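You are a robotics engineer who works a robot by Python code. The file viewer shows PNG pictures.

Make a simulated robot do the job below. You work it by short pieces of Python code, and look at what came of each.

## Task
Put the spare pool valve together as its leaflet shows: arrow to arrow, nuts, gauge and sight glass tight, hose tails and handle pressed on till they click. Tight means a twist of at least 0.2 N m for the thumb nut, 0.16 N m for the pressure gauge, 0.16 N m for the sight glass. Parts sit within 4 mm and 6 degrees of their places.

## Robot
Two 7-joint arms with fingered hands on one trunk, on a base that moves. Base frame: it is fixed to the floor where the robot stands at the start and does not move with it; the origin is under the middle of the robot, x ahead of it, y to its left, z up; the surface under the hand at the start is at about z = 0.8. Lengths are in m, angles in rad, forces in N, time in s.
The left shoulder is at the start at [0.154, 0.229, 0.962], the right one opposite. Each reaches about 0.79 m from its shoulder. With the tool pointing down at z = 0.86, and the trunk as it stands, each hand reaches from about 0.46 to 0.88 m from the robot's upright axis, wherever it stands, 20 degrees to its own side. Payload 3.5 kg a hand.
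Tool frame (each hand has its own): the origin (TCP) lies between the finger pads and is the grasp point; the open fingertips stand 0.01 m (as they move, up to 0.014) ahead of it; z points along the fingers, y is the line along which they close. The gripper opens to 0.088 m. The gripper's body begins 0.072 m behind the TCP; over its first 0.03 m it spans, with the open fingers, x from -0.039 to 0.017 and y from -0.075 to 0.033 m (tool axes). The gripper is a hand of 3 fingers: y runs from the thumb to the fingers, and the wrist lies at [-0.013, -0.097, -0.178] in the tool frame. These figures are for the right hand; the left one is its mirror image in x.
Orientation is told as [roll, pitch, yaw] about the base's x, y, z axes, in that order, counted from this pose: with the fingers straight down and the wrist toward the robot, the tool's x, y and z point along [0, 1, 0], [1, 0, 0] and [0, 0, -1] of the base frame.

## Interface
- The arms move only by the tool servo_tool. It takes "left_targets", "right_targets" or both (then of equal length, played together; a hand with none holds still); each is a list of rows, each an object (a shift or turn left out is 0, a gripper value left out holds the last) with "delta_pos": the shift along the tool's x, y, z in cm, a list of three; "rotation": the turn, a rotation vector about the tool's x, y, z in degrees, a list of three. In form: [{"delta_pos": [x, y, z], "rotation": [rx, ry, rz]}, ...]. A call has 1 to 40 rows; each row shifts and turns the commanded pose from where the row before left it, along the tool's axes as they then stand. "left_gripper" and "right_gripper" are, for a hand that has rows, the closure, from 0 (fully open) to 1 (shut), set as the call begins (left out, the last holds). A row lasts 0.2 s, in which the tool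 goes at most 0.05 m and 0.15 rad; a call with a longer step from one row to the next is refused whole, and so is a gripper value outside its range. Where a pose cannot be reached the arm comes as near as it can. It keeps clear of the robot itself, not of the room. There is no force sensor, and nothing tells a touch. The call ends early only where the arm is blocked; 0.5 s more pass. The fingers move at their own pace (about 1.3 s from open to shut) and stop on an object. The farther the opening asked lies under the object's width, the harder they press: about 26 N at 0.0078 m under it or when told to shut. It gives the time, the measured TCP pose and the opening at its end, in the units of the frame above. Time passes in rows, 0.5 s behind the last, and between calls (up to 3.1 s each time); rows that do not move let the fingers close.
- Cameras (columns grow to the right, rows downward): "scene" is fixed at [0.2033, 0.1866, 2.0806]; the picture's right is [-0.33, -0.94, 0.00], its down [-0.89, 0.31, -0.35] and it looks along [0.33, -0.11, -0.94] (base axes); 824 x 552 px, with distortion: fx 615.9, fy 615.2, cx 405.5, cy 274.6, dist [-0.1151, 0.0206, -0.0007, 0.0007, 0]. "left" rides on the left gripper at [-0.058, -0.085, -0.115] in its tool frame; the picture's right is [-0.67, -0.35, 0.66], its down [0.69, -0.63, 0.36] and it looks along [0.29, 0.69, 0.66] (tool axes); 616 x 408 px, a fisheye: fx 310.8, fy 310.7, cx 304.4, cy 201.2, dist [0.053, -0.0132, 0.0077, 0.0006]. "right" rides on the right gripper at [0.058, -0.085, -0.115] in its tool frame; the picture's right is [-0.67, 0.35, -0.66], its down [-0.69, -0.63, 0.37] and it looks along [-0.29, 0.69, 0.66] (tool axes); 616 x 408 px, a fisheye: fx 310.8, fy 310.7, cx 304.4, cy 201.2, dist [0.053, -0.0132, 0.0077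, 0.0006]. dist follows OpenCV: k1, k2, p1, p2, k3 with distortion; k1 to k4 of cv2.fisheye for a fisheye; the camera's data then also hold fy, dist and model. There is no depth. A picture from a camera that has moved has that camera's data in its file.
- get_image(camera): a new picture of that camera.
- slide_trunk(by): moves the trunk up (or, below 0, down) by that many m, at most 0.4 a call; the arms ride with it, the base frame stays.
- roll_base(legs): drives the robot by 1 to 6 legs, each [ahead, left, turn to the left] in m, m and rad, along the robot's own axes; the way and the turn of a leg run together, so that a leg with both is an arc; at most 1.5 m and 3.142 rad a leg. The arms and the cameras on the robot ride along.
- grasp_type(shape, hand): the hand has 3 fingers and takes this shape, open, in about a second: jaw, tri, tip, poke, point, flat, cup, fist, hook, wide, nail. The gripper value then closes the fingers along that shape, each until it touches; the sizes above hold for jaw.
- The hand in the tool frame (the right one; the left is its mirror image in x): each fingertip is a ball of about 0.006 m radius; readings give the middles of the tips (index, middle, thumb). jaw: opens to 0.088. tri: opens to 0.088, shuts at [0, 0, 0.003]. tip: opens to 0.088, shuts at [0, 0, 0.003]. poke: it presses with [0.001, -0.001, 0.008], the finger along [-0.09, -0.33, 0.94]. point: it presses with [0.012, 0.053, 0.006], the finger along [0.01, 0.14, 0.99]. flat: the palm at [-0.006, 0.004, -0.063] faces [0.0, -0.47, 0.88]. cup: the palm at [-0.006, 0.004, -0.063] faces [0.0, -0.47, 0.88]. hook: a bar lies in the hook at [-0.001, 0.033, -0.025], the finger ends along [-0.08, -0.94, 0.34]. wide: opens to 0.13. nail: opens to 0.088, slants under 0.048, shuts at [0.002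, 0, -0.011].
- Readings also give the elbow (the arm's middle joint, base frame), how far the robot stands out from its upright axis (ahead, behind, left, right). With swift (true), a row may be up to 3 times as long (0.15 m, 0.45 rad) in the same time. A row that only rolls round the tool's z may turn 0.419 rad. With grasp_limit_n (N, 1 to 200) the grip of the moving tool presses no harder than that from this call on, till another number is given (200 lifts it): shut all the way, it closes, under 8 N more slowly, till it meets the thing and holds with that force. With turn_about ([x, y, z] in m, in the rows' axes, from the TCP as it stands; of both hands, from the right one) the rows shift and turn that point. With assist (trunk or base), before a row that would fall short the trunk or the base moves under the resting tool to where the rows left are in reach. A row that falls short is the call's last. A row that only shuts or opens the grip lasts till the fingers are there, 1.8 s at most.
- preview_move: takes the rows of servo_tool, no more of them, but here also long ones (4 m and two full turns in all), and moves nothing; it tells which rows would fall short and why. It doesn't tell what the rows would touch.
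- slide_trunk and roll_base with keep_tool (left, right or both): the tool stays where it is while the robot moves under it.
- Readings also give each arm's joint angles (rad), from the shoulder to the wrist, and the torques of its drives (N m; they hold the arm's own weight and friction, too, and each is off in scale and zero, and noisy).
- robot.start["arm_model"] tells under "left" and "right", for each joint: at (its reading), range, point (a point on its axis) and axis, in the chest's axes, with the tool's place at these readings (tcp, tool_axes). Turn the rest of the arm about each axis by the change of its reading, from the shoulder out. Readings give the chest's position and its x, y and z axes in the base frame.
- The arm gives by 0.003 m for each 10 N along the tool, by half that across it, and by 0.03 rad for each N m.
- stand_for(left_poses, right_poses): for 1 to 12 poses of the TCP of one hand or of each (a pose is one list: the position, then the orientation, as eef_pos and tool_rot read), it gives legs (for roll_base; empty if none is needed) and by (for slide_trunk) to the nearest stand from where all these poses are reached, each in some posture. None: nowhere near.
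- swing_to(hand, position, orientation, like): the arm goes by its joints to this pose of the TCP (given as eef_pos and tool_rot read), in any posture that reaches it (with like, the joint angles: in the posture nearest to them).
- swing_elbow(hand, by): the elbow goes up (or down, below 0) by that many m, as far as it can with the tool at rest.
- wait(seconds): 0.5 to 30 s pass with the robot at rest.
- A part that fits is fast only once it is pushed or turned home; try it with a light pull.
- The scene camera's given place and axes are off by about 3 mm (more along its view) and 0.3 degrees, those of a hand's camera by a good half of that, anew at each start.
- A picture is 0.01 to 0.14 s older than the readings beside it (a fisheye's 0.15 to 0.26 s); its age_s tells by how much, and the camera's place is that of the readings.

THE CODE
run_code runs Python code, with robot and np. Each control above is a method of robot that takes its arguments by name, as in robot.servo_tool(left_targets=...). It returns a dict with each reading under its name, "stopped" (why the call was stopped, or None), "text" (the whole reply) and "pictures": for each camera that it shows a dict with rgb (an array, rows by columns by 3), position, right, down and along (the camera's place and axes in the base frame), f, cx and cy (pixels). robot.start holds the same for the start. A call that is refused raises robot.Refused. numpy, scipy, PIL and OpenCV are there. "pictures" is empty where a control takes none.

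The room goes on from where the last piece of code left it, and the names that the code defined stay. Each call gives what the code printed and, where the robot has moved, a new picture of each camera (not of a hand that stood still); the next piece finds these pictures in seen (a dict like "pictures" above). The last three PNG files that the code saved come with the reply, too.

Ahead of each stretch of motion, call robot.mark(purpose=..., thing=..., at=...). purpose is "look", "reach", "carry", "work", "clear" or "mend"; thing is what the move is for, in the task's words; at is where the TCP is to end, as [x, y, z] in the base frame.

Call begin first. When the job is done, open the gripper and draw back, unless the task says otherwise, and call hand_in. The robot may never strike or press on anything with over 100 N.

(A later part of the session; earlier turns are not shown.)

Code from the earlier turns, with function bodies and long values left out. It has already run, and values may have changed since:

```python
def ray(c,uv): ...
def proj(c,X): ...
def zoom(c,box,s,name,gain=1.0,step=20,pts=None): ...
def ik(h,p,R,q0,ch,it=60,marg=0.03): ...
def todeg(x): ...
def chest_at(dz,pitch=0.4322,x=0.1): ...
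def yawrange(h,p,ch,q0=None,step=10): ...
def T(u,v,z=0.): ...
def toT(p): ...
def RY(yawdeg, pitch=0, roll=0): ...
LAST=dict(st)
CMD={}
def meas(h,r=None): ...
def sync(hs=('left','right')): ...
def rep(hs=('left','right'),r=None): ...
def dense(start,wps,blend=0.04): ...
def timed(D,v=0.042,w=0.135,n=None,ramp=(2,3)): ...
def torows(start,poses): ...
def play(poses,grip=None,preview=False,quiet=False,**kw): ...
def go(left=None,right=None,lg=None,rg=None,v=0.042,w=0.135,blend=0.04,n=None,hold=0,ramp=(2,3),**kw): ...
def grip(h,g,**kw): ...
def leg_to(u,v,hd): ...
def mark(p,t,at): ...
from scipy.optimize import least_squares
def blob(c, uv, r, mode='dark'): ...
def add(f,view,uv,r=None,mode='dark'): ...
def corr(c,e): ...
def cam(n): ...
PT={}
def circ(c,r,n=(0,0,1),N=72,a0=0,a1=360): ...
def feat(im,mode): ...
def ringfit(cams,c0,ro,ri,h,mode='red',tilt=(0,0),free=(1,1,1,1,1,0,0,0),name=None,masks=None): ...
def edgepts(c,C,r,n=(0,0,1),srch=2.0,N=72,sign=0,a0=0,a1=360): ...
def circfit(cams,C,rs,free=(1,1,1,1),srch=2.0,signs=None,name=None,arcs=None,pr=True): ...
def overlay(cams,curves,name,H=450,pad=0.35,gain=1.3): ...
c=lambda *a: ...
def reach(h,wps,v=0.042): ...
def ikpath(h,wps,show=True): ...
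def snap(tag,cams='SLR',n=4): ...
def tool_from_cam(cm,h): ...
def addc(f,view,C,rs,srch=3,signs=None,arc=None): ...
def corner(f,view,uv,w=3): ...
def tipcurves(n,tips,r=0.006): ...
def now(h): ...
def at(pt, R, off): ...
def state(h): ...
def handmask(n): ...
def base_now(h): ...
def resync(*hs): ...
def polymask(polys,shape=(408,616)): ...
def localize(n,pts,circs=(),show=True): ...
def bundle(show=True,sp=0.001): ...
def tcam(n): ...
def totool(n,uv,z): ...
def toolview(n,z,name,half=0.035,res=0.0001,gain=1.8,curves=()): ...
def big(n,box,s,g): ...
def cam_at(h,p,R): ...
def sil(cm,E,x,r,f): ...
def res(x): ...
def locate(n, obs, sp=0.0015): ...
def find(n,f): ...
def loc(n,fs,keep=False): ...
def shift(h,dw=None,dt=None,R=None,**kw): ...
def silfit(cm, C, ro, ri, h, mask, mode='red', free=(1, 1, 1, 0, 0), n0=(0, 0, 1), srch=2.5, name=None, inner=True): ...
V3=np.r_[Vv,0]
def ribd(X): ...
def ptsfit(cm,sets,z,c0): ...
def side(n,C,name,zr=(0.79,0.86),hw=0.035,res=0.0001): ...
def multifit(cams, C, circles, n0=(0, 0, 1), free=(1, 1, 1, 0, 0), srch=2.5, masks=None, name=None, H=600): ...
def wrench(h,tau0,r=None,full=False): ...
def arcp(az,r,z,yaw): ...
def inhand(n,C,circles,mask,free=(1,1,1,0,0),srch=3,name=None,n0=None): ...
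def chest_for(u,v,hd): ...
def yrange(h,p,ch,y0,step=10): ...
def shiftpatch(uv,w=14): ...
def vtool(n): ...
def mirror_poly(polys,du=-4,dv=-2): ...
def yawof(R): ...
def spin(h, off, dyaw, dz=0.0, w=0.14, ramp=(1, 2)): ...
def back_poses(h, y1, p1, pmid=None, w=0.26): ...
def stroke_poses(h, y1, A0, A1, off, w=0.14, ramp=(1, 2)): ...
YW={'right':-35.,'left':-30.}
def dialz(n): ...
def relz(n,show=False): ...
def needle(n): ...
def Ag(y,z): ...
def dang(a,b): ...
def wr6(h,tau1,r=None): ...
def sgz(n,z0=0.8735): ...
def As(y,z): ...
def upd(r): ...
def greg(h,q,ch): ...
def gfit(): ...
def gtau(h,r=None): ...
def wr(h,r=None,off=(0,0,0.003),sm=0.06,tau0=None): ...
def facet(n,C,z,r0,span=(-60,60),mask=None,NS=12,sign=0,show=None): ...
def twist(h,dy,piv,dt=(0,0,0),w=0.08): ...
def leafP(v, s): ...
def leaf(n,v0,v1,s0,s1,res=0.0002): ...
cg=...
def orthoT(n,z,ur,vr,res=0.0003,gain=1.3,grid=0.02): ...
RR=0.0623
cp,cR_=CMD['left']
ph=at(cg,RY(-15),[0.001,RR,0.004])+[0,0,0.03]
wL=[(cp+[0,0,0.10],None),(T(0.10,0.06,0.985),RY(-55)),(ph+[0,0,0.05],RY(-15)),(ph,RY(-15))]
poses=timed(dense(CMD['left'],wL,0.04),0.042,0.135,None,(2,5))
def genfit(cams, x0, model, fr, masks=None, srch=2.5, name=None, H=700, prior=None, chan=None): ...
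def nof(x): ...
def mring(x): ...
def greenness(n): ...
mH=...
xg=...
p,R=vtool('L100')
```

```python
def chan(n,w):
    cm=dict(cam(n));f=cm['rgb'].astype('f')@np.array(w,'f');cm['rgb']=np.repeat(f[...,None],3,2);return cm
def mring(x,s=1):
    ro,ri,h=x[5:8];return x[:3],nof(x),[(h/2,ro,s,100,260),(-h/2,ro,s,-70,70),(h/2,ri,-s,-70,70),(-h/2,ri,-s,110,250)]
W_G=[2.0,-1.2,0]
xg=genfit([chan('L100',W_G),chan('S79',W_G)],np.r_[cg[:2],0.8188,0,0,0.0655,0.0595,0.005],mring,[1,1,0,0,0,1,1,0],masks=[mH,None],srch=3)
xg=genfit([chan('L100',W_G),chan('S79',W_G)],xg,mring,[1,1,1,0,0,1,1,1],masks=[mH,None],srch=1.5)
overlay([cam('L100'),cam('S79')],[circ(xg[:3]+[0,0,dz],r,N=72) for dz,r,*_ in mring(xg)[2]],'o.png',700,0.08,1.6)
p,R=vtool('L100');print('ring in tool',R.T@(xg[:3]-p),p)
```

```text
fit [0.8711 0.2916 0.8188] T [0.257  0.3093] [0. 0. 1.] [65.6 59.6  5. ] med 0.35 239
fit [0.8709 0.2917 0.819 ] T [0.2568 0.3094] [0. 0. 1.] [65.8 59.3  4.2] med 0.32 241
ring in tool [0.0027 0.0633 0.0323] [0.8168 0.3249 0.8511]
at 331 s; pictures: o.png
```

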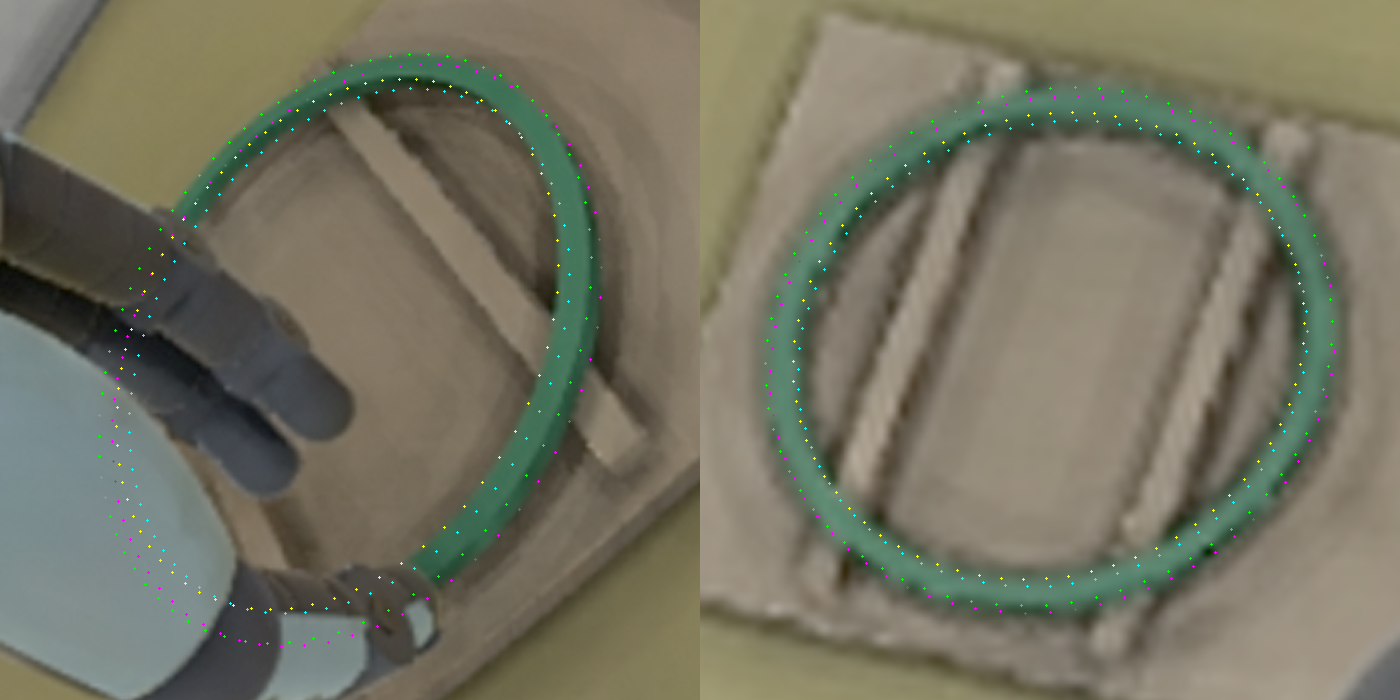

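```python
mark('reach','green ring',p-[0,0,0.029])
shift('left',dt=[0.0005,0.0012,0.0288],v=0.014,ramp=(1,4))
snap('101','L');p,R=vtool('L101')
def ringhand(n,guess,mask,free=(1,1,1,0,0),name='o.png',srch=3):
    p,R=vtool(n);x=genfit([chan(n,W_G)],np.r_[p+R@np.array(guess[:3]),guess[3:5] if len(guess)>3 else [0,0],0.0657,0.0594,0.0044],mring,list(free)+[0,0,0],masks=[mask],srch=srch)
    overlay([cam(n)],[circ(x[:3]+dz*nof(x),r,nof(x),72) for dz,r,*_ in mring(x)[2]],name,900,0.08,1.6)
    print('  in tool',R.T@(x[:3]-p),(R.T@nof(x)).round(3),'rim',R.T@(x[:3]-p)-0.0626*np.array([0,1,(R.T@nof(x))[1]]));return x
x1=ringhand('L101',R.T@(xg[:3]-p),mH)
```

```text
t 331.9 stopped None
left p [0.8157 0.3243 0.826 ] T [0.194  0.3225] rpyT [ -0.1  -0.1 -15.1] dev mm [-1.6 -0.   0.4] deg [0.05 0.09 0.05] w 0.024
   q [ 0.99   2.079 -1.311  2.122  1.058 -0.653  1.538] elb [0.6532, 0.6073, 1.1808] tau [3.86, 9.2, 4.2, -2.64, -0.17, 0.15, 0.23]
fit [0.8712 0.291  0.8185] T [0.2573 0.3088] [0. 0. 1.] [65.7 59.4  4.4] med 0.26 103
  in tool [0.0023 0.0626 0.0058] [ 0.     0.005 -1.   ] rim [ 0.0023 -0.      0.0055]
at 332 s; pictures: scene, left, o.png
```

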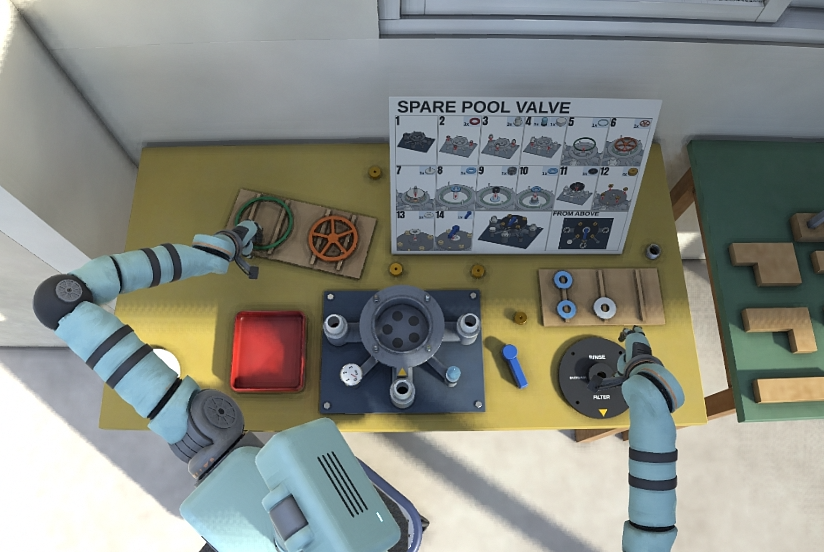

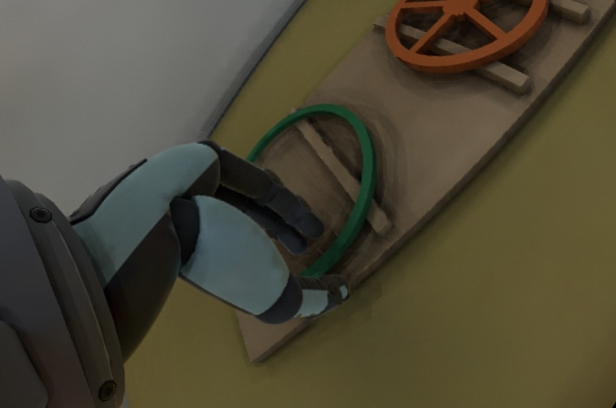

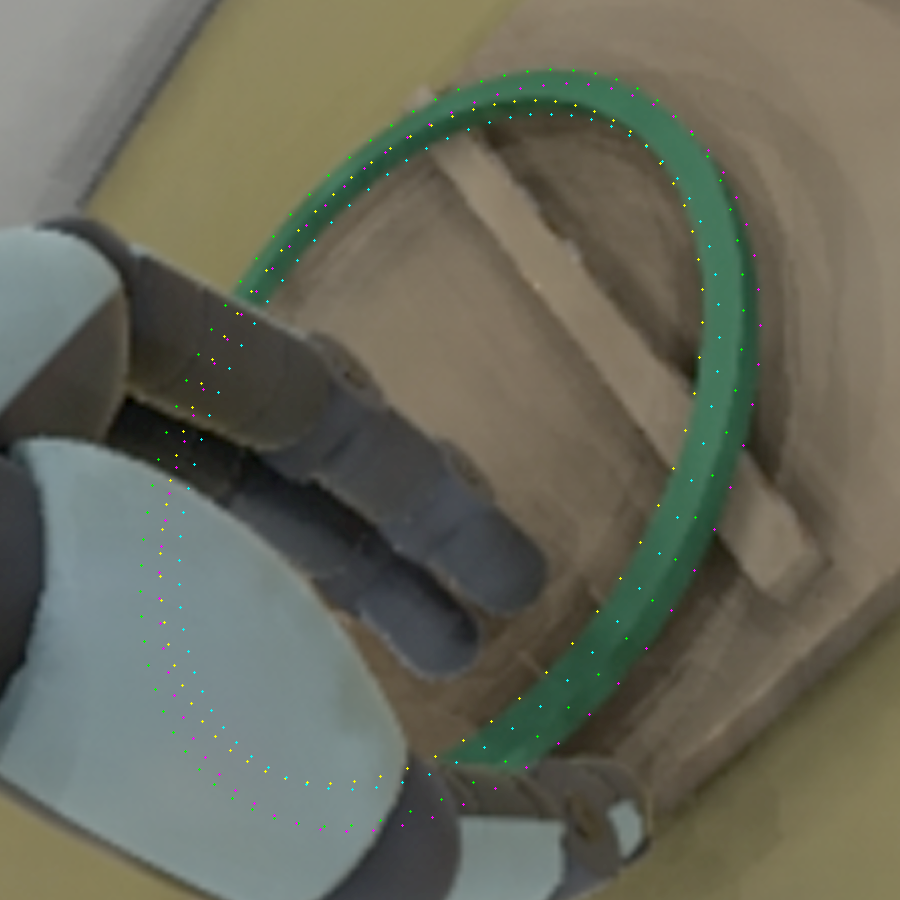

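```python
upd(robot.wait(seconds=0.5));snap('101','L');p,R=vtool('L101');x1=ringhand('L101',R.T@(xg[:3]-p),mH);print(LAST['left_fingertips'])
```

```text
fit [0.8716 0.2915 0.8207] T [0.2574 0.3094] [0. 0. 1.] [65.7 59.4  4.4] med 0.26 102
  in tool [0.0029 0.0625 0.0036] [ 0.     0.005 -1.   ] rim [ 0.0029 -0.0001  0.0033]
[[-0.0047, 0.0179, 0.0041], [0.0086, 0.0178, 0.0043], [0.0005, -0.0189, 0.0017]]
at 332 s; pictures: scene, o.png
```

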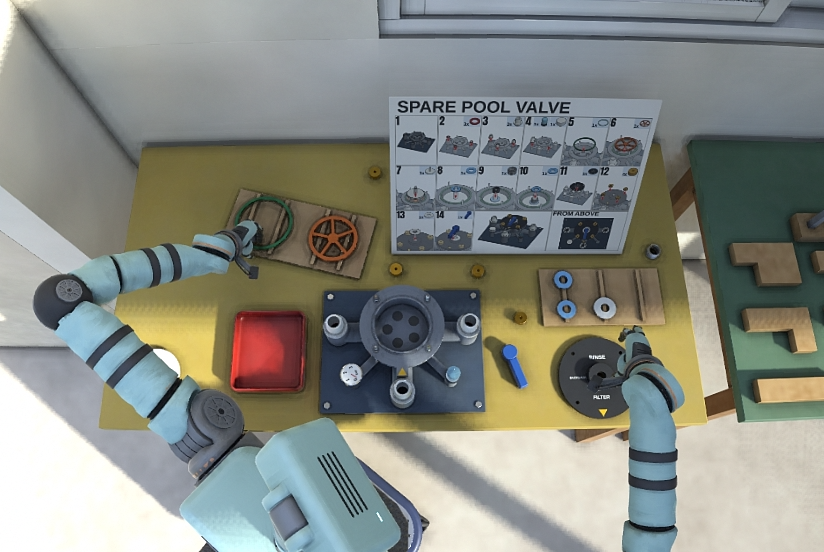

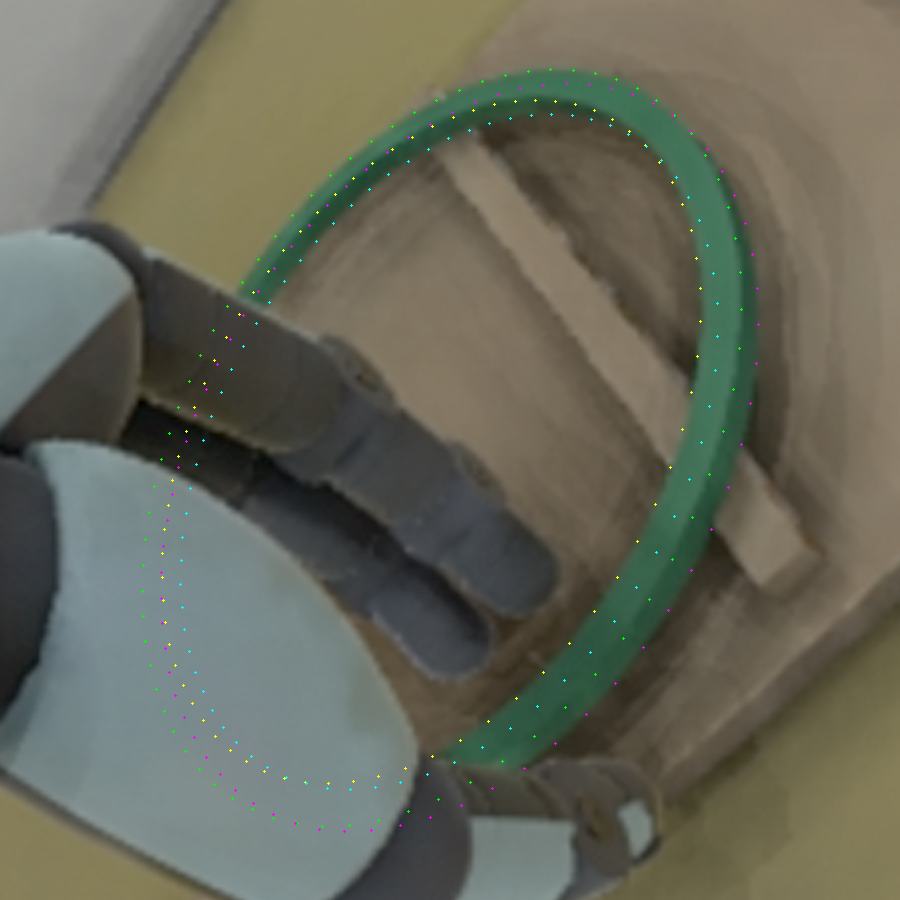

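```python
grip('left',1,grasp_limit_n=5)
upd(robot.wait(seconds=0.5));snap('102','L');p,R=vtool('L102')
mH2=polymask([[(0,120),(215,135),(275,165),(333,235),(342,258),(345,290),(280,330),(0,408)]])
x1=ringhand('L102',[0.0029,0.0615,0.0036],mH2,free=(1,1,1,1,1));print(LAST['left_fingertips'],LAST['left_grip_width'])
```

```text
t 334.3 stopped None
left p [0.8157 0.3242 0.8263] T [0.1941 0.3224] rpyT [ -0.1  -0.1 -15.1] dev mm [-1.6 -0.1  0.7] deg [0.05 0.09 0.05] w 0.0
   q [ 0.99   2.079 -1.309  2.122  1.059 -0.653  1.536] elb [0.6547, 0.6059, 1.1818] tau [4.12, 8.8, 3.67, -2.38, -0.11, 0.18, 0.24]
tips [[-0.0052, 0.0009, 0.0035], [0.0097, 0.0004, 0.0034], [0.0003, -0.0056, 0.0013]]
fit [0.8721 0.2938 0.8183] T [0.2572 0.3118] [-0.016  0.071  0.997] [65.7 59.4  4.4] med 0.33 44
  in tool [0.0052 0.0618 0.0063] [ 0.051 -0.048 -0.998] rim [ 0.0052 -0.0008  0.0093]
[[-0.0052, 0.0009, 0.0035], [0.0091, 0.0012, 0.0019], [0.0003, -0.0056, 0.0013]] 0.0
at 335 s; pictures: scene, left, o.png
```

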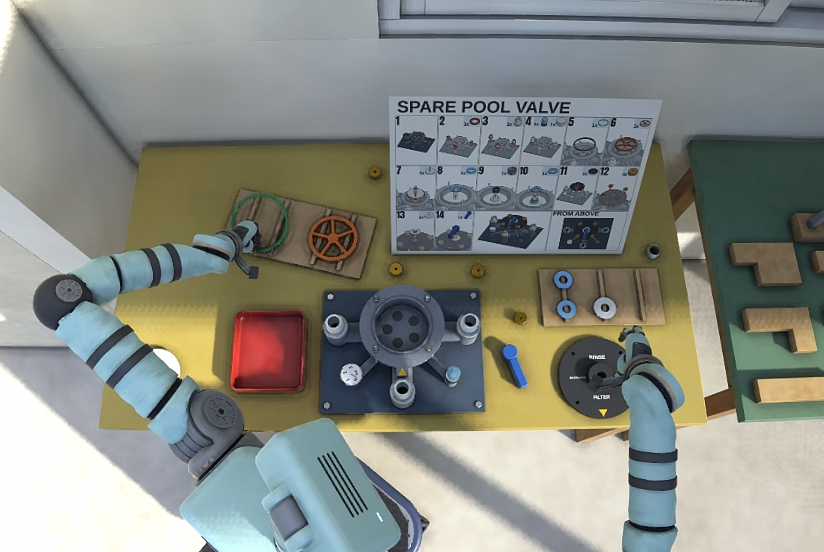

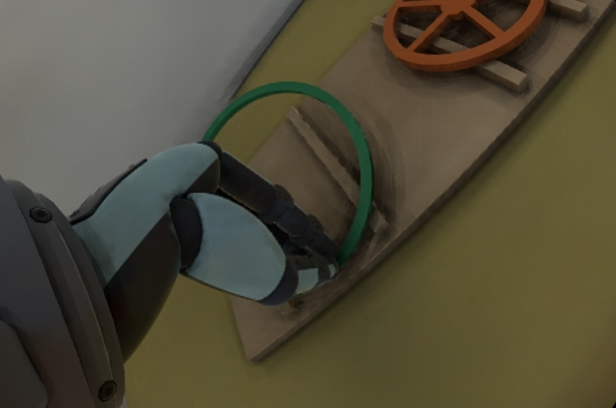

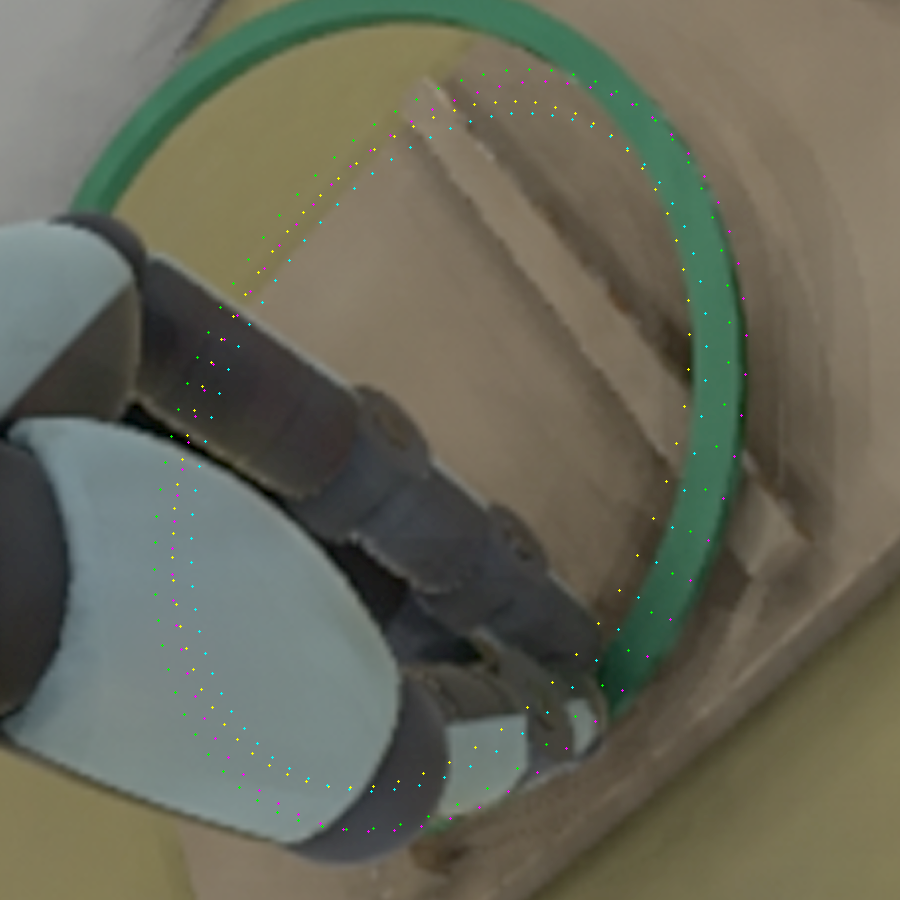

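```python
def ringseg(n,mask,x0,fr=(1,1,1,1,1),mode='green',rm=0.0626,thr=None,name='o.png',dims=(0.0657,0.0594,0.0044)):
    # coarse fit: pixels of the ring's colour should lie near its centre line
    cm=cam(n);F=feat(cm['rgb'],mode);yy,xx=np.nonzero((F>(thr or 0.12))&(mask>0));d=ray(cm,np.c_[xx,yy].astype(float)[::3]);cp_=np.array(cm['position'])
    def res(x):
        nn=nof(x);t=((x[:3]-cp_)@nn)/(d@nn);return (np.linalg.norm(cp_+d*t[:,None]-x[:3],axis=1)-rm)*np.abs(d@nn)*1e3
    s=least_squares(res,x0,x_scale=1e-3,loss='soft_l1',f_scale=3);print(len(d),s.x,np.median(np.abs(s.fun)));return s.x
p,R=vtool('L102');n0=R@np.array([0,-0.3,-0.95]);x0=np.r_[p+R@np.array([0.003,0.058,-0.015]),n0[:2]/n0[2]*0.05]
mH3=polymask([[(0,120),(215,138),(275,185),(333,238),(342,258),(345,290),(280,330),(0,408)]])
x0=ringseg('L102',mH3,x0)
x1=ringhand('L102',np.r_[R.T@(x0[:3]-p),x0[3:]],mH3,free=(1,1,1,1,1))
print(np.degrees(np.arcsin((R.T@nof(x1))[:2])))
zoom(cam('L102'),(280,220,380,320),9,'z.png',1.8)
```

```text
1179 [ 0.7552  0.3694  0.9508  0.0124 -0.0206] 8.360887944542859e-15
fit [0.7558 0.3697 0.951 ] T [0.1227 0.3464] [ 0.22  -0.366  0.904] [65.7 59.4  4.4] med 0.0 1
  in tool [ 0.0035 -0.0765 -0.1272] [-0.181  0.391 -0.902] rim [ 0.0035 -0.1391 -0.1517]
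[-10.4125  23.0218]
at 335 s; pictures: o.png, z.png
```

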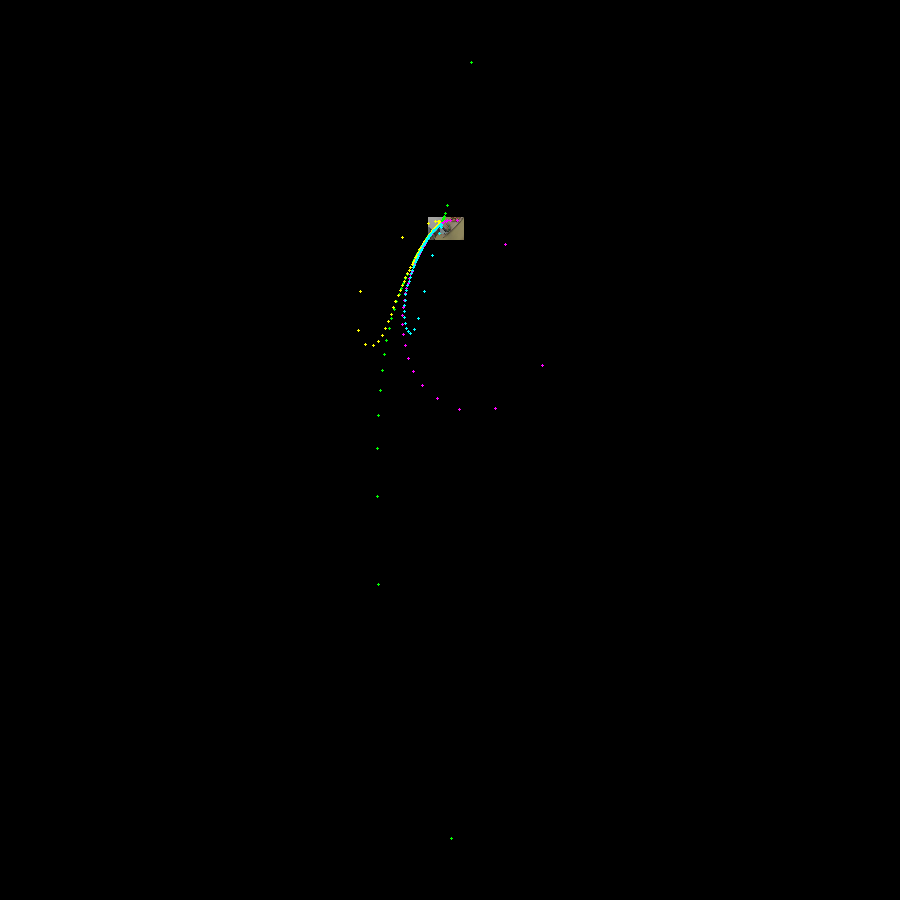

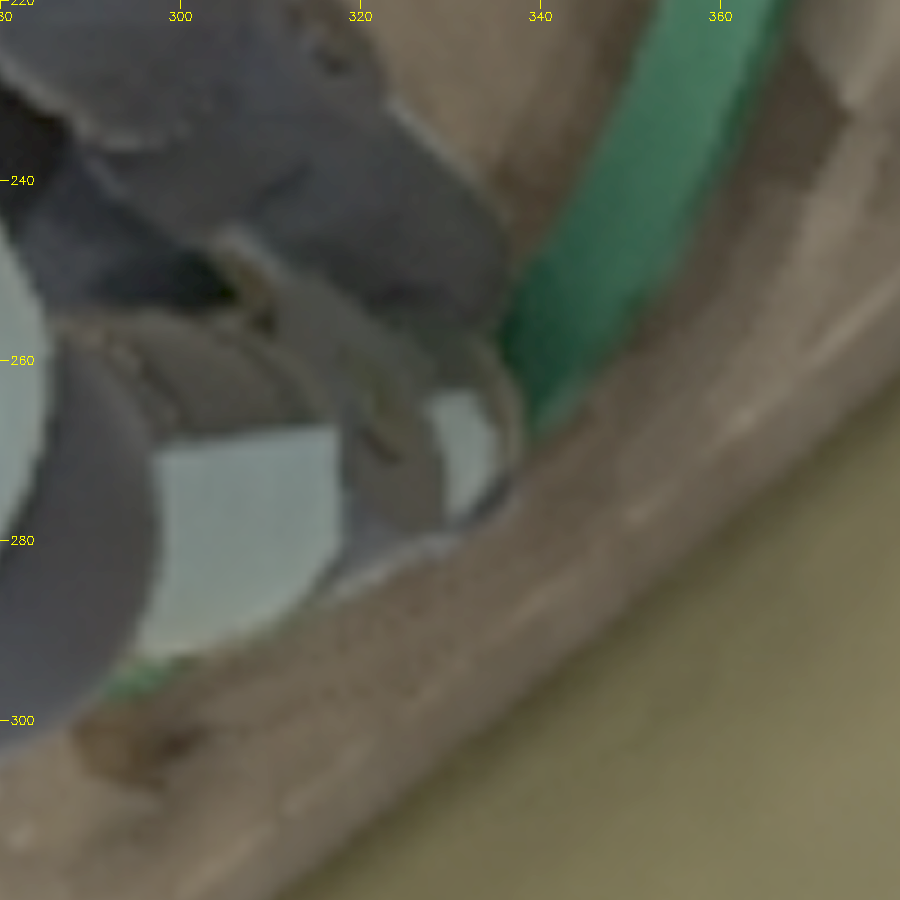

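```python
from scipy.spatial import cKDTree
def ringseg(n,mask,x0,mode='green',rm=0.0626,thr=0.12):
    cm=cam(n);F=feat(cm['rgb'],mode);yy,xx=np.nonzero((F>thr)&(mask>0));U=np.c_[xx,yy].astype(float)[::3];x0=np.array(x0)
    def res(x):
        return np.r_[cKDTree(proj(cm,circ(x[:3],rm,nof(x),1440))).query(U)[0],(x-x0)/0.01]
    s=least_squares(res,x0,x_scale=1e-3,loss='soft_l1',f_scale=4,diff_step=None,jac='3-point');print(len(U),s.x,np.median(np.abs(s.fun)));return s.x
x0=np.r_[p+R@np.array([0.003,0.058,-0.015]),n0[:2]/n0[2]*0.05]
x0=ringseg('L102',mH3,x0)
x1=ringhand('L102',np.r_[R.T@(x0[:3]-p),x0[3:]],mH3,free=(1,1,1,1,1))
print(np.degrees(np.arcsin((R.T@nof(x1))[:2])))
```

```text
1179 [ 0.8612  0.2986  0.8439 -0.0158  0.0102] 2.7690692010885187
fit [0.8665 0.2952 0.8384] T [0.2515 0.3113] [-0.342  0.218  0.914] [65.7 59.4  4.4] med 0.29 94
  in tool [ 0.0033  0.0564 -0.0139] [-0.009 -0.401 -0.916] rim [ 0.0033 -0.0062  0.0112]
[ -0.527  -23.6254]
at 335 s; pictures: o.png
```

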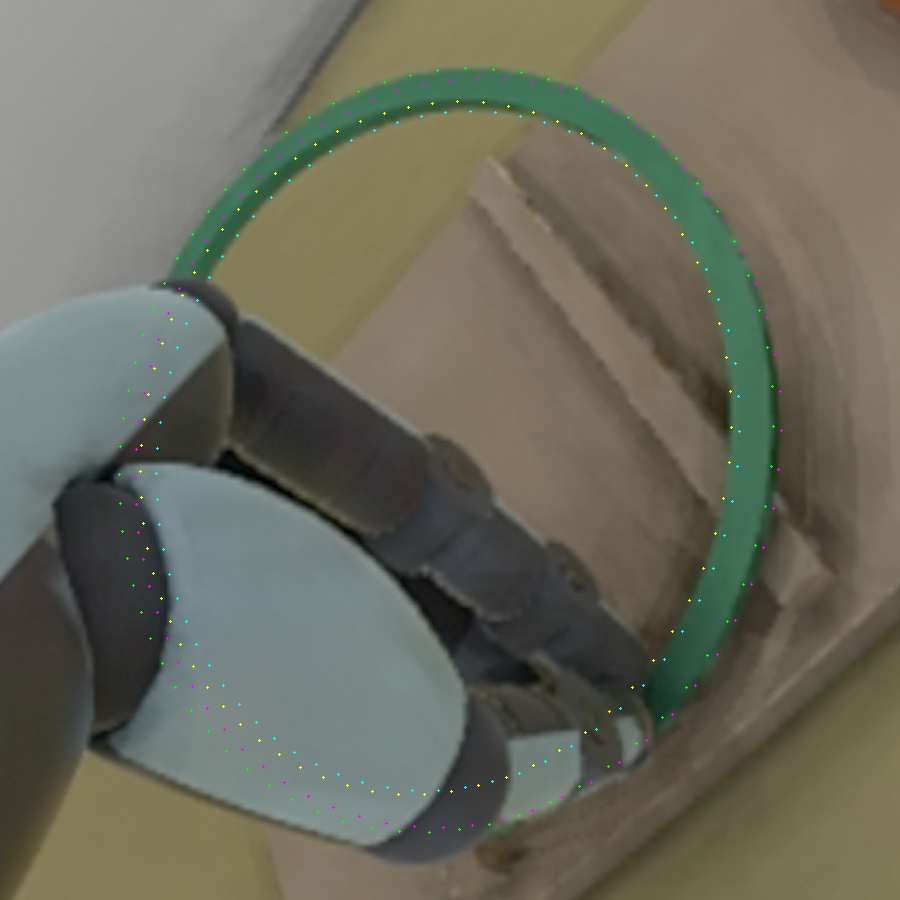

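```python
mark('mend','green ring',p+[0,0,0.008])
cp,cR_=CMD['left'];go(left=[(cp+[0,0,0.008],None)],v=0.003,ramp=(1,2))
upd(robot.wait(seconds=0.5));snap('103','L');p,R=vtool('L103')
x0=ringseg('L103',mH3,np.r_[xg[:3],0,0])
x1=ringhand('L103',np.r_[R.T@(x0[:3]-p),x0[3:]],mH3,free=(1,1,1,1,1));print(LAST['left_fingertips'])
```

```text
t 336.1 stopped None
left p [0.8169 0.3245 0.8345] T [0.1951 0.3231] rpyT [ -0.2  -0.2 -15.2] dev mm [-0.4  0.2  0.9] deg [-0.06  0.03 -0.  ] w 0.0
   q [ 0.993  2.096 -1.295  2.122  1.103 -0.653  1.499] elb [0.6489, 0.6063, 1.1831] tau [4.4, 8.83, 4.41, -2.48, -0.14, 0.16, 0.21]
1030 [ 0.8631  0.2983  0.8231  0.0012 -0.0001] 2.7378117576678416
fit [0.8683 0.2951 0.8175] T [0.2533 0.3117] [-0.007  0.007  1.   ] [65.7 59.4  4.4] med 0.19 98
  in tool [0.0032 0.0582 0.0136] [ 0.002 -0.006 -1.   ] rim [ 0.0032 -0.0044  0.014 ]
[[-0.0052, 0.0009, 0.0035], [0.0091, 0.0012, 0.0019], [0.0003, -0.0056, 0.0013]]
at 337 s; pictures: scene, left, o.png
```

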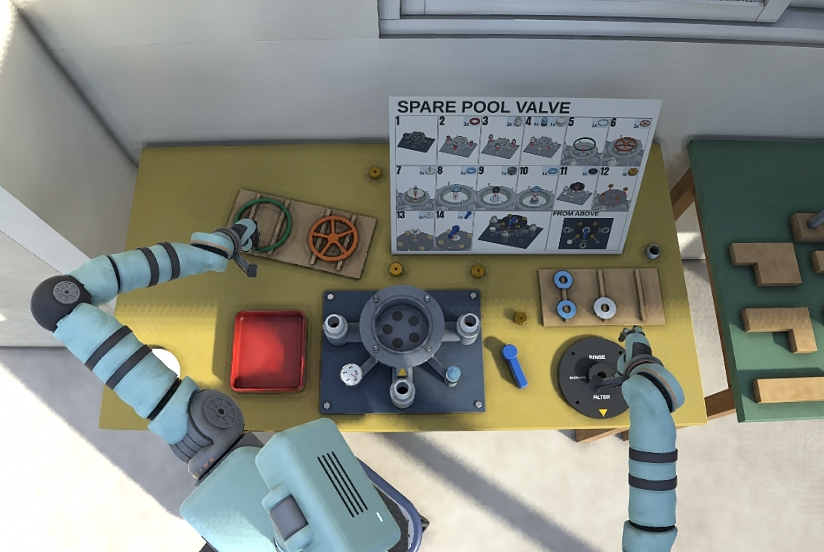

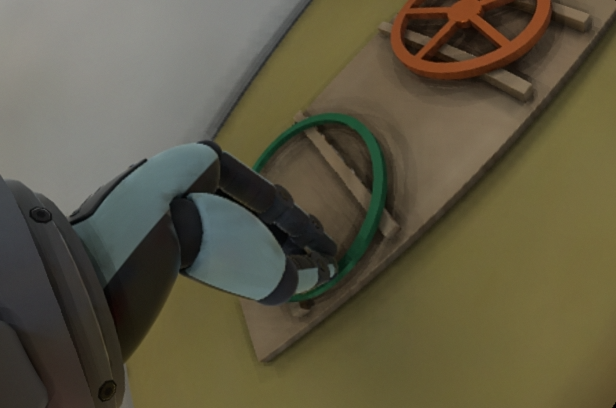

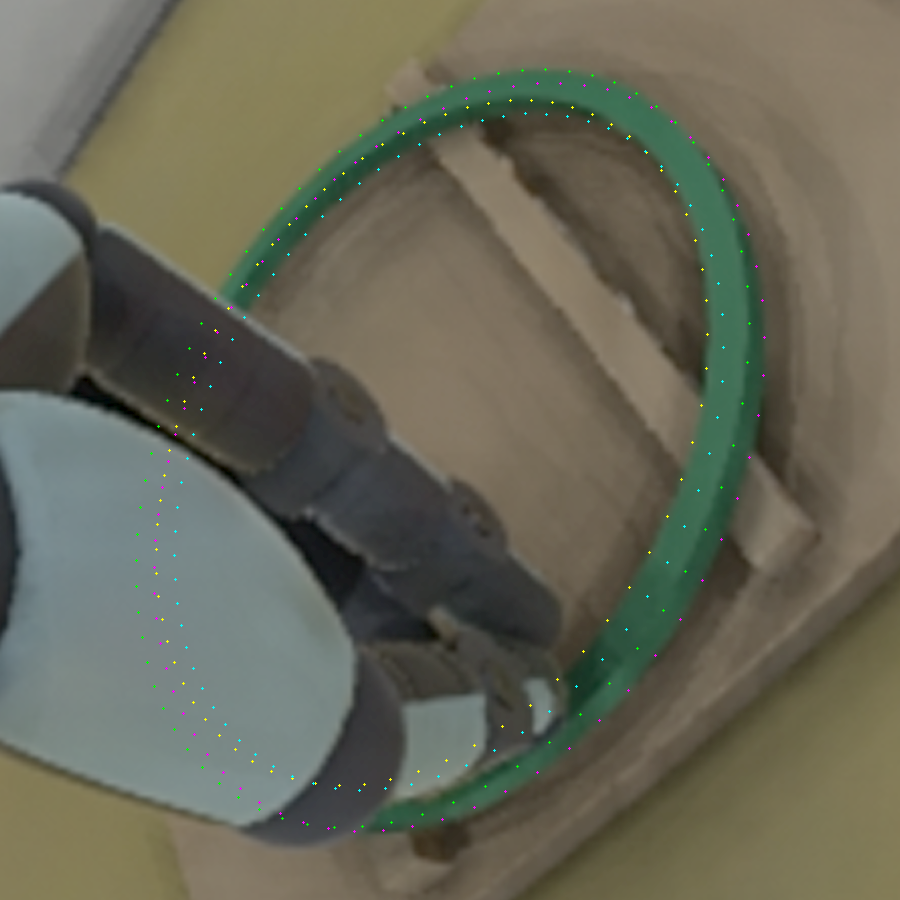

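```python
cp,cR_=CMD['left'];mark('mend','green ring',p-[0,0,0.015])
d=cR_@np.array([0.001,-0.0026,0.0148])
play({'left':[(cp,cR_),(cp+d*[0.5,0.5,0],cR_)]+[(cp+d*[1,1,f],cR_) for f in(0.2,0.5,0.8,0.95,1)]},{'left':0.72})
upd(robot.wait(seconds=0.5));snap('104','L');p,R=vtool('L104')
x1=ringhand('L104',[0.0025,0.0605,-0.001],mH);tp=np.array(LAST['left_fingertips']);print(tp)
zoom(cam('L104'),(270,200,380,320),8,'z.png',1.8,pts=proj(tcam('L104'),np.vstack([tp]+[t_+0.006*np.array([[np.cos(a_)*0.83+0,-np.cos(a_)*0.55,0] for a_ in(0,np.pi)]+[[0,0,1]]) for t_ in tp])))
```

```text
t 339.0 stopped None
left p [0.8171 0.3274 0.8201] T [0.1944 0.3259] rpyT [ -0.2  -0.2 -15.2] dev mm [1.3 0.8 1.3] deg [-0.06  0.03 -0.  ] w 0.0233
   q [ 0.977  2.075 -1.325  2.122  1.009 -0.635  1.569] elb [0.6528, 0.6087, 1.1777] tau [3.88, 9.26, 3.9, -2.32, -0.16, 0.19, 0.22]
fit [0.8679 0.2964 0.8199] T [0.2524 0.3129] [0. 0. 1.] [65.7 59.4  4.4] med 0.2 96
  in tool [ 0.0014  0.0602 -0.0028] [-0.     0.004 -1.   ] rim [ 0.0014 -0.0024 -0.0031]
[[-0.0054  0.0178  0.0034]
 [ 0.0086  0.0174  0.0031]
 [-0.0001 -0.0185  0.0033]]
at 340 s; pictures: scene, left, o.png, z.png
```

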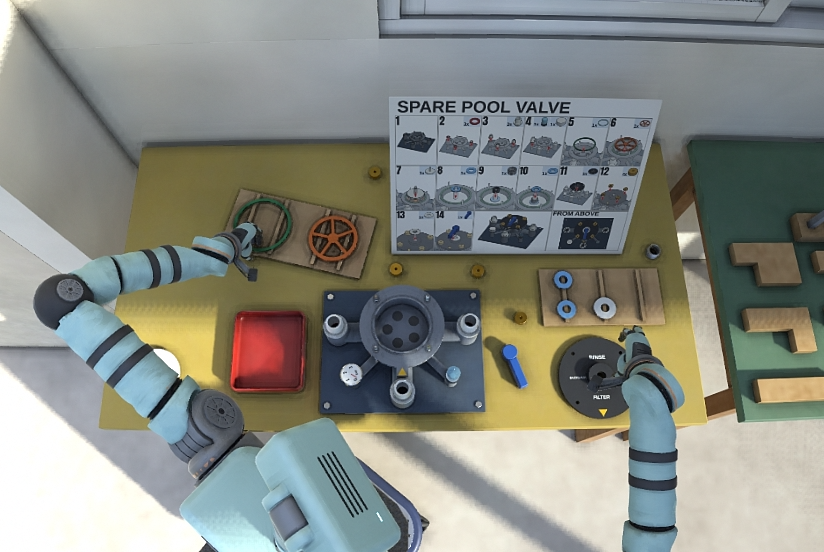

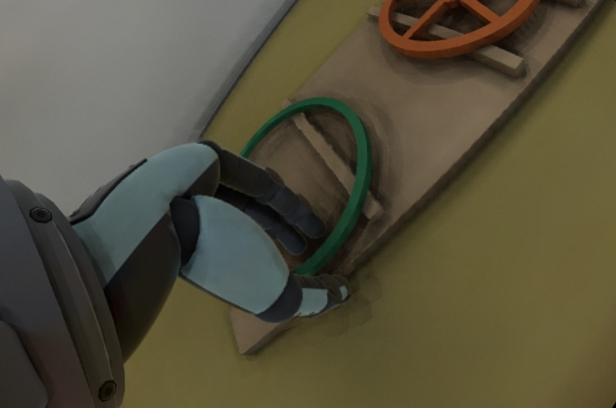

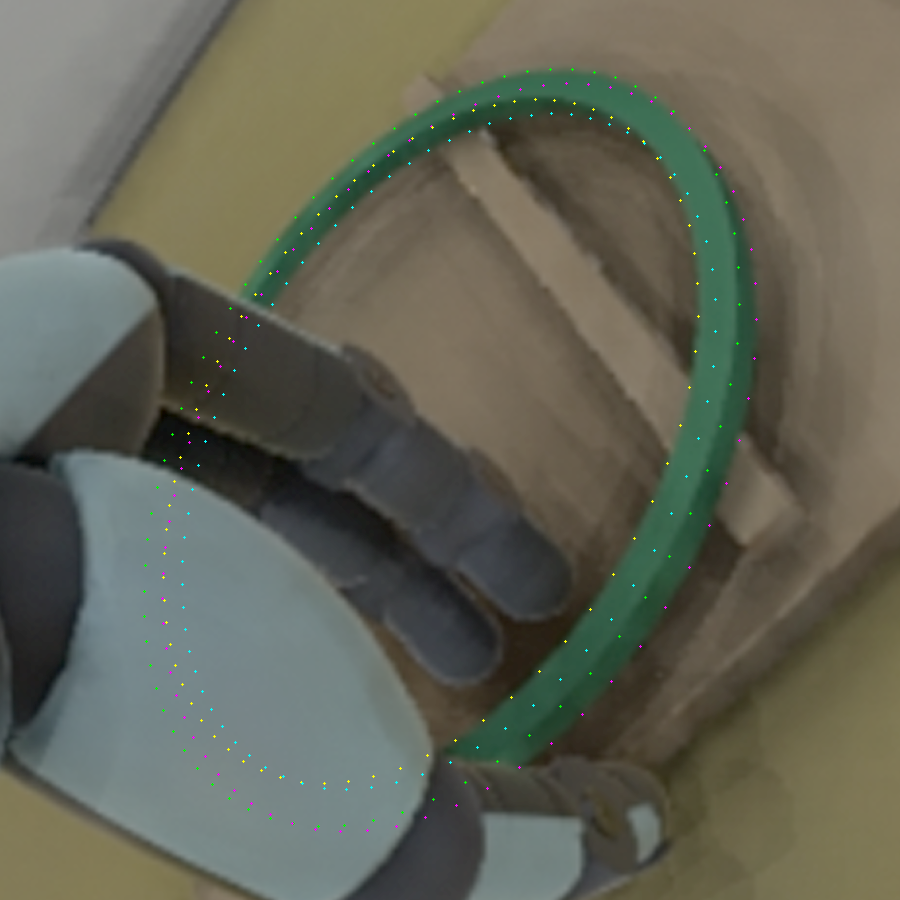

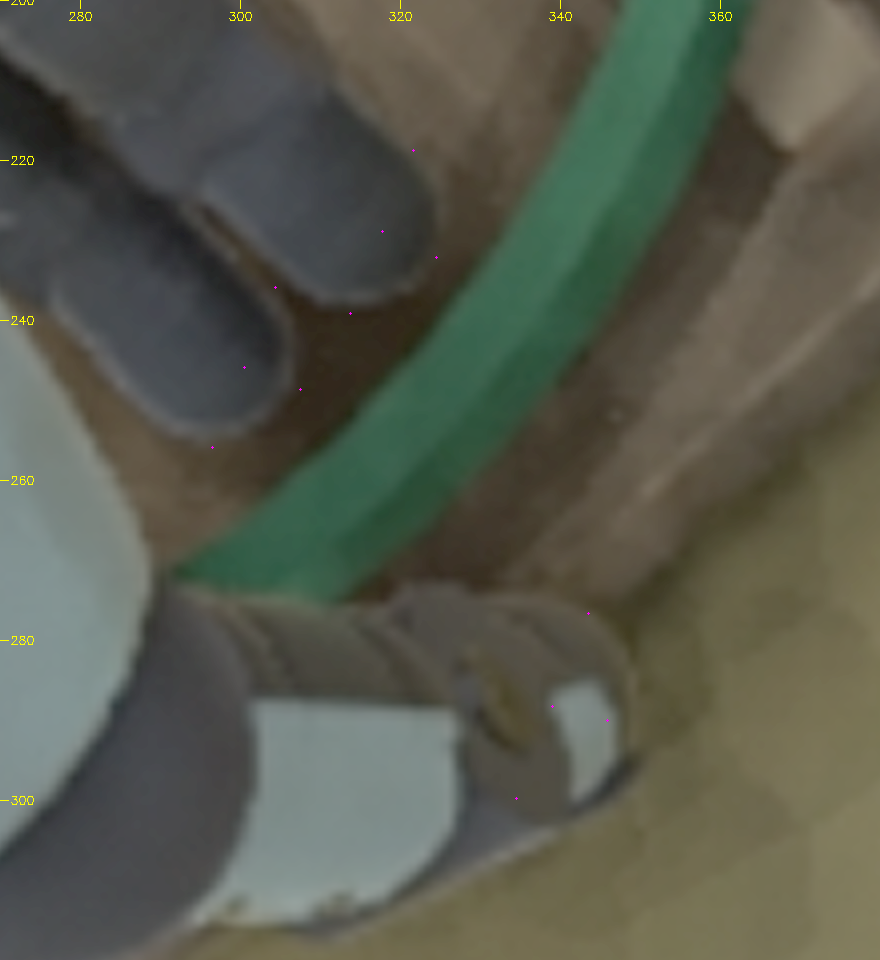

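```python
grip('left',1,grasp_limit_n=4)
upd(robot.wait(seconds=0.5));snap('105','L');p,R=vtool('L105')
x0=ringseg('L105',mH3,x1[:5])
x1=ringhand('L105',np.r_[R.T@(x0[:3]-p),x0[3:]],mH3,free=(1,1,1,1,1));print(LAST['left_fingertips'],LAST['left_grip_width'])
```

```text
t 341.2 stopped None
left p [0.8168 0.3271 0.8201] T [0.1942 0.3255] rpyT [ -0.1  -0.1 -15.2] dev mm [1.  0.5 1.3] deg [ 0.1   0.06 -0.06] w 0.0001
   q [ 0.977  2.073 -1.325  2.122  1.009 -0.637  1.571] elb [0.654, 0.6068, 1.1778] tau [4.05, 8.86, 3.73, -2.51, -0.14, 0.19, 0.2]
tips [[-0.0059, 0.0066, 0.0041], [0.0085, 0.0077, 0.0026], [0.0, -0.0077, 0.0031]]
1062 [ 0.8618  0.2968  0.825   0.0011 -0.0003] 2.8414477487827092
fit [0.8677 0.2927 0.8192] T [0.2534 0.3093] [-0.005  0.004  1.   ] [65.7 59.4  4.4] med 0.24 102
  in tool [-0.0014  0.0619 -0.0023] [ 0.    -0.002 -1.   ] rim [-0.0014 -0.0007 -0.0021]
[[-0.0052, 0.0058, 0.0038], [0.0085, 0.0077, 0.0026], [0.0, -0.0077, 0.0031]] 0.0001
at 342 s; pictures: scene, left, o.png
```

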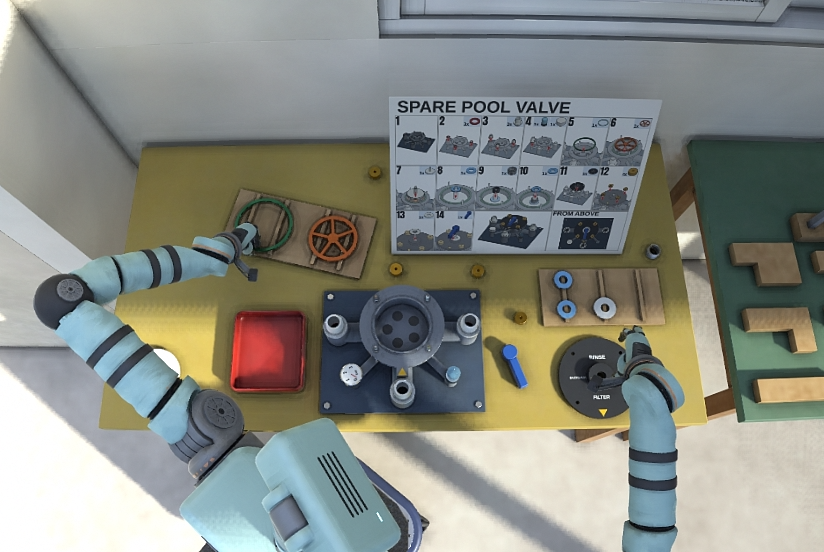

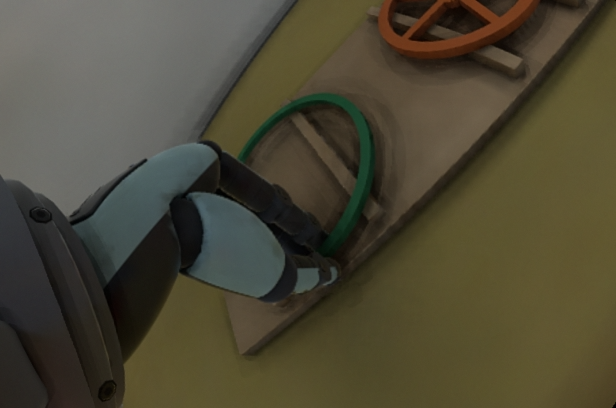

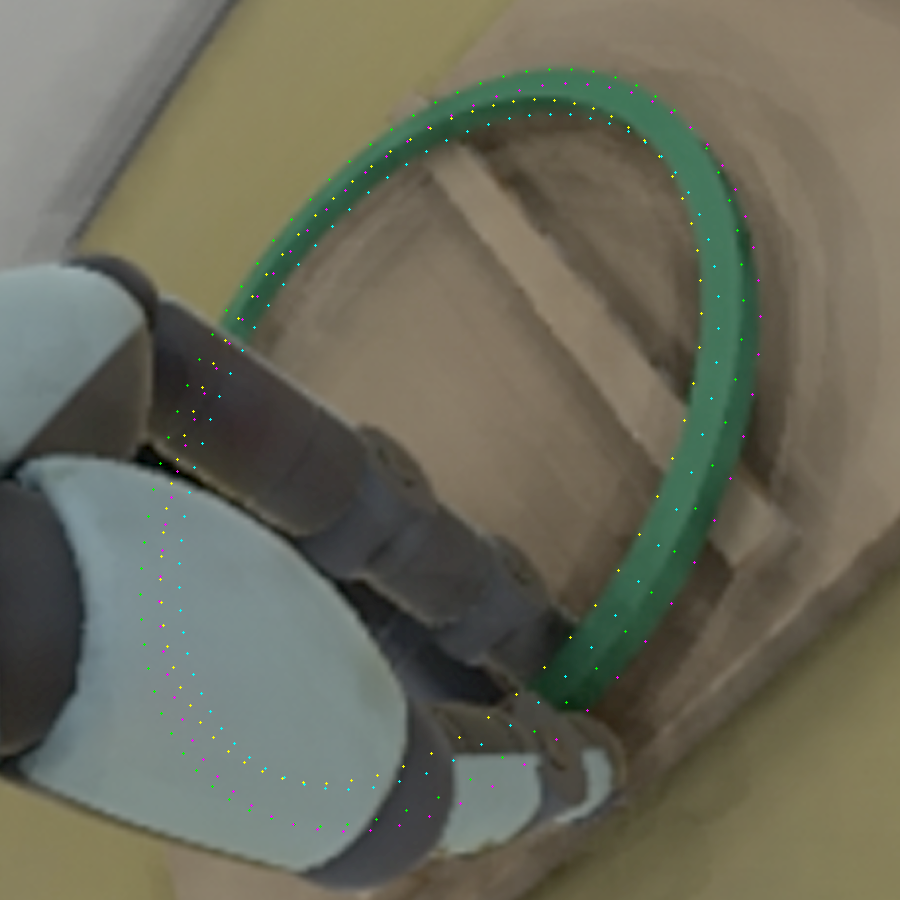

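```python
mark('carry','green ring',np.r_[PT['bore'][:2],0.9]+0.062*V3)
cp,cR_=CMD['left'];go(left=[(cp+[0,0,0.035],None)],v=0.01,ramp=(3,3))
upd(robot.wait(seconds=0.5));snap('106','L');p,R=vtool('L106')
x0=ringseg('L106',mH3,np.r_[p+R@np.array([0,0.062,0]),0,0])
x1=ringhand('L106',np.r_[R.T@(x0[:3]-p),x0[3:]],mH3,free=(1,1,1,1,1));print(LAST['left_fingertips'],LAST['left_grip_width'])
```

```text
t 343.4 stopped None
left p [0.8173 0.327  0.8563] T [0.1947 0.3256] rpyT [ -0.1  -0.1 -15.2] dev mm [1.5 0.4 2.5] deg [ 0.05  0.09 -0.06] w 0.0001
   q [ 1.073  2.143 -1.318  2.14   1.22  -0.682  1.405] elb [0.6419, 0.6146, 1.1882] tau [3.58, 8.62, 4.35, -2.75, -0.19, 0.25, 0.23]
1019 [ 0.8644  0.2893  0.8497  0.0019 -0.0041] 2.6516683046084504
fit [0.8667 0.2877 0.8473] T [0.2541 0.3042] [ 0.027 -0.081  0.996] [65.7 59.4  4.4] med 0.19 107
  in tool [-0.0051  0.0629  0.0044] [-0.053  0.071 -0.996] rim [-0.0051  0.0003 -0.    ]
[[-0.0052, 0.0058, 0.0038], [0.0085, 0.0077, 0.0026], [0.0, -0.0077, 0.0031]] 0.0001
at 344 s; pictures: scene, left, o.png
```

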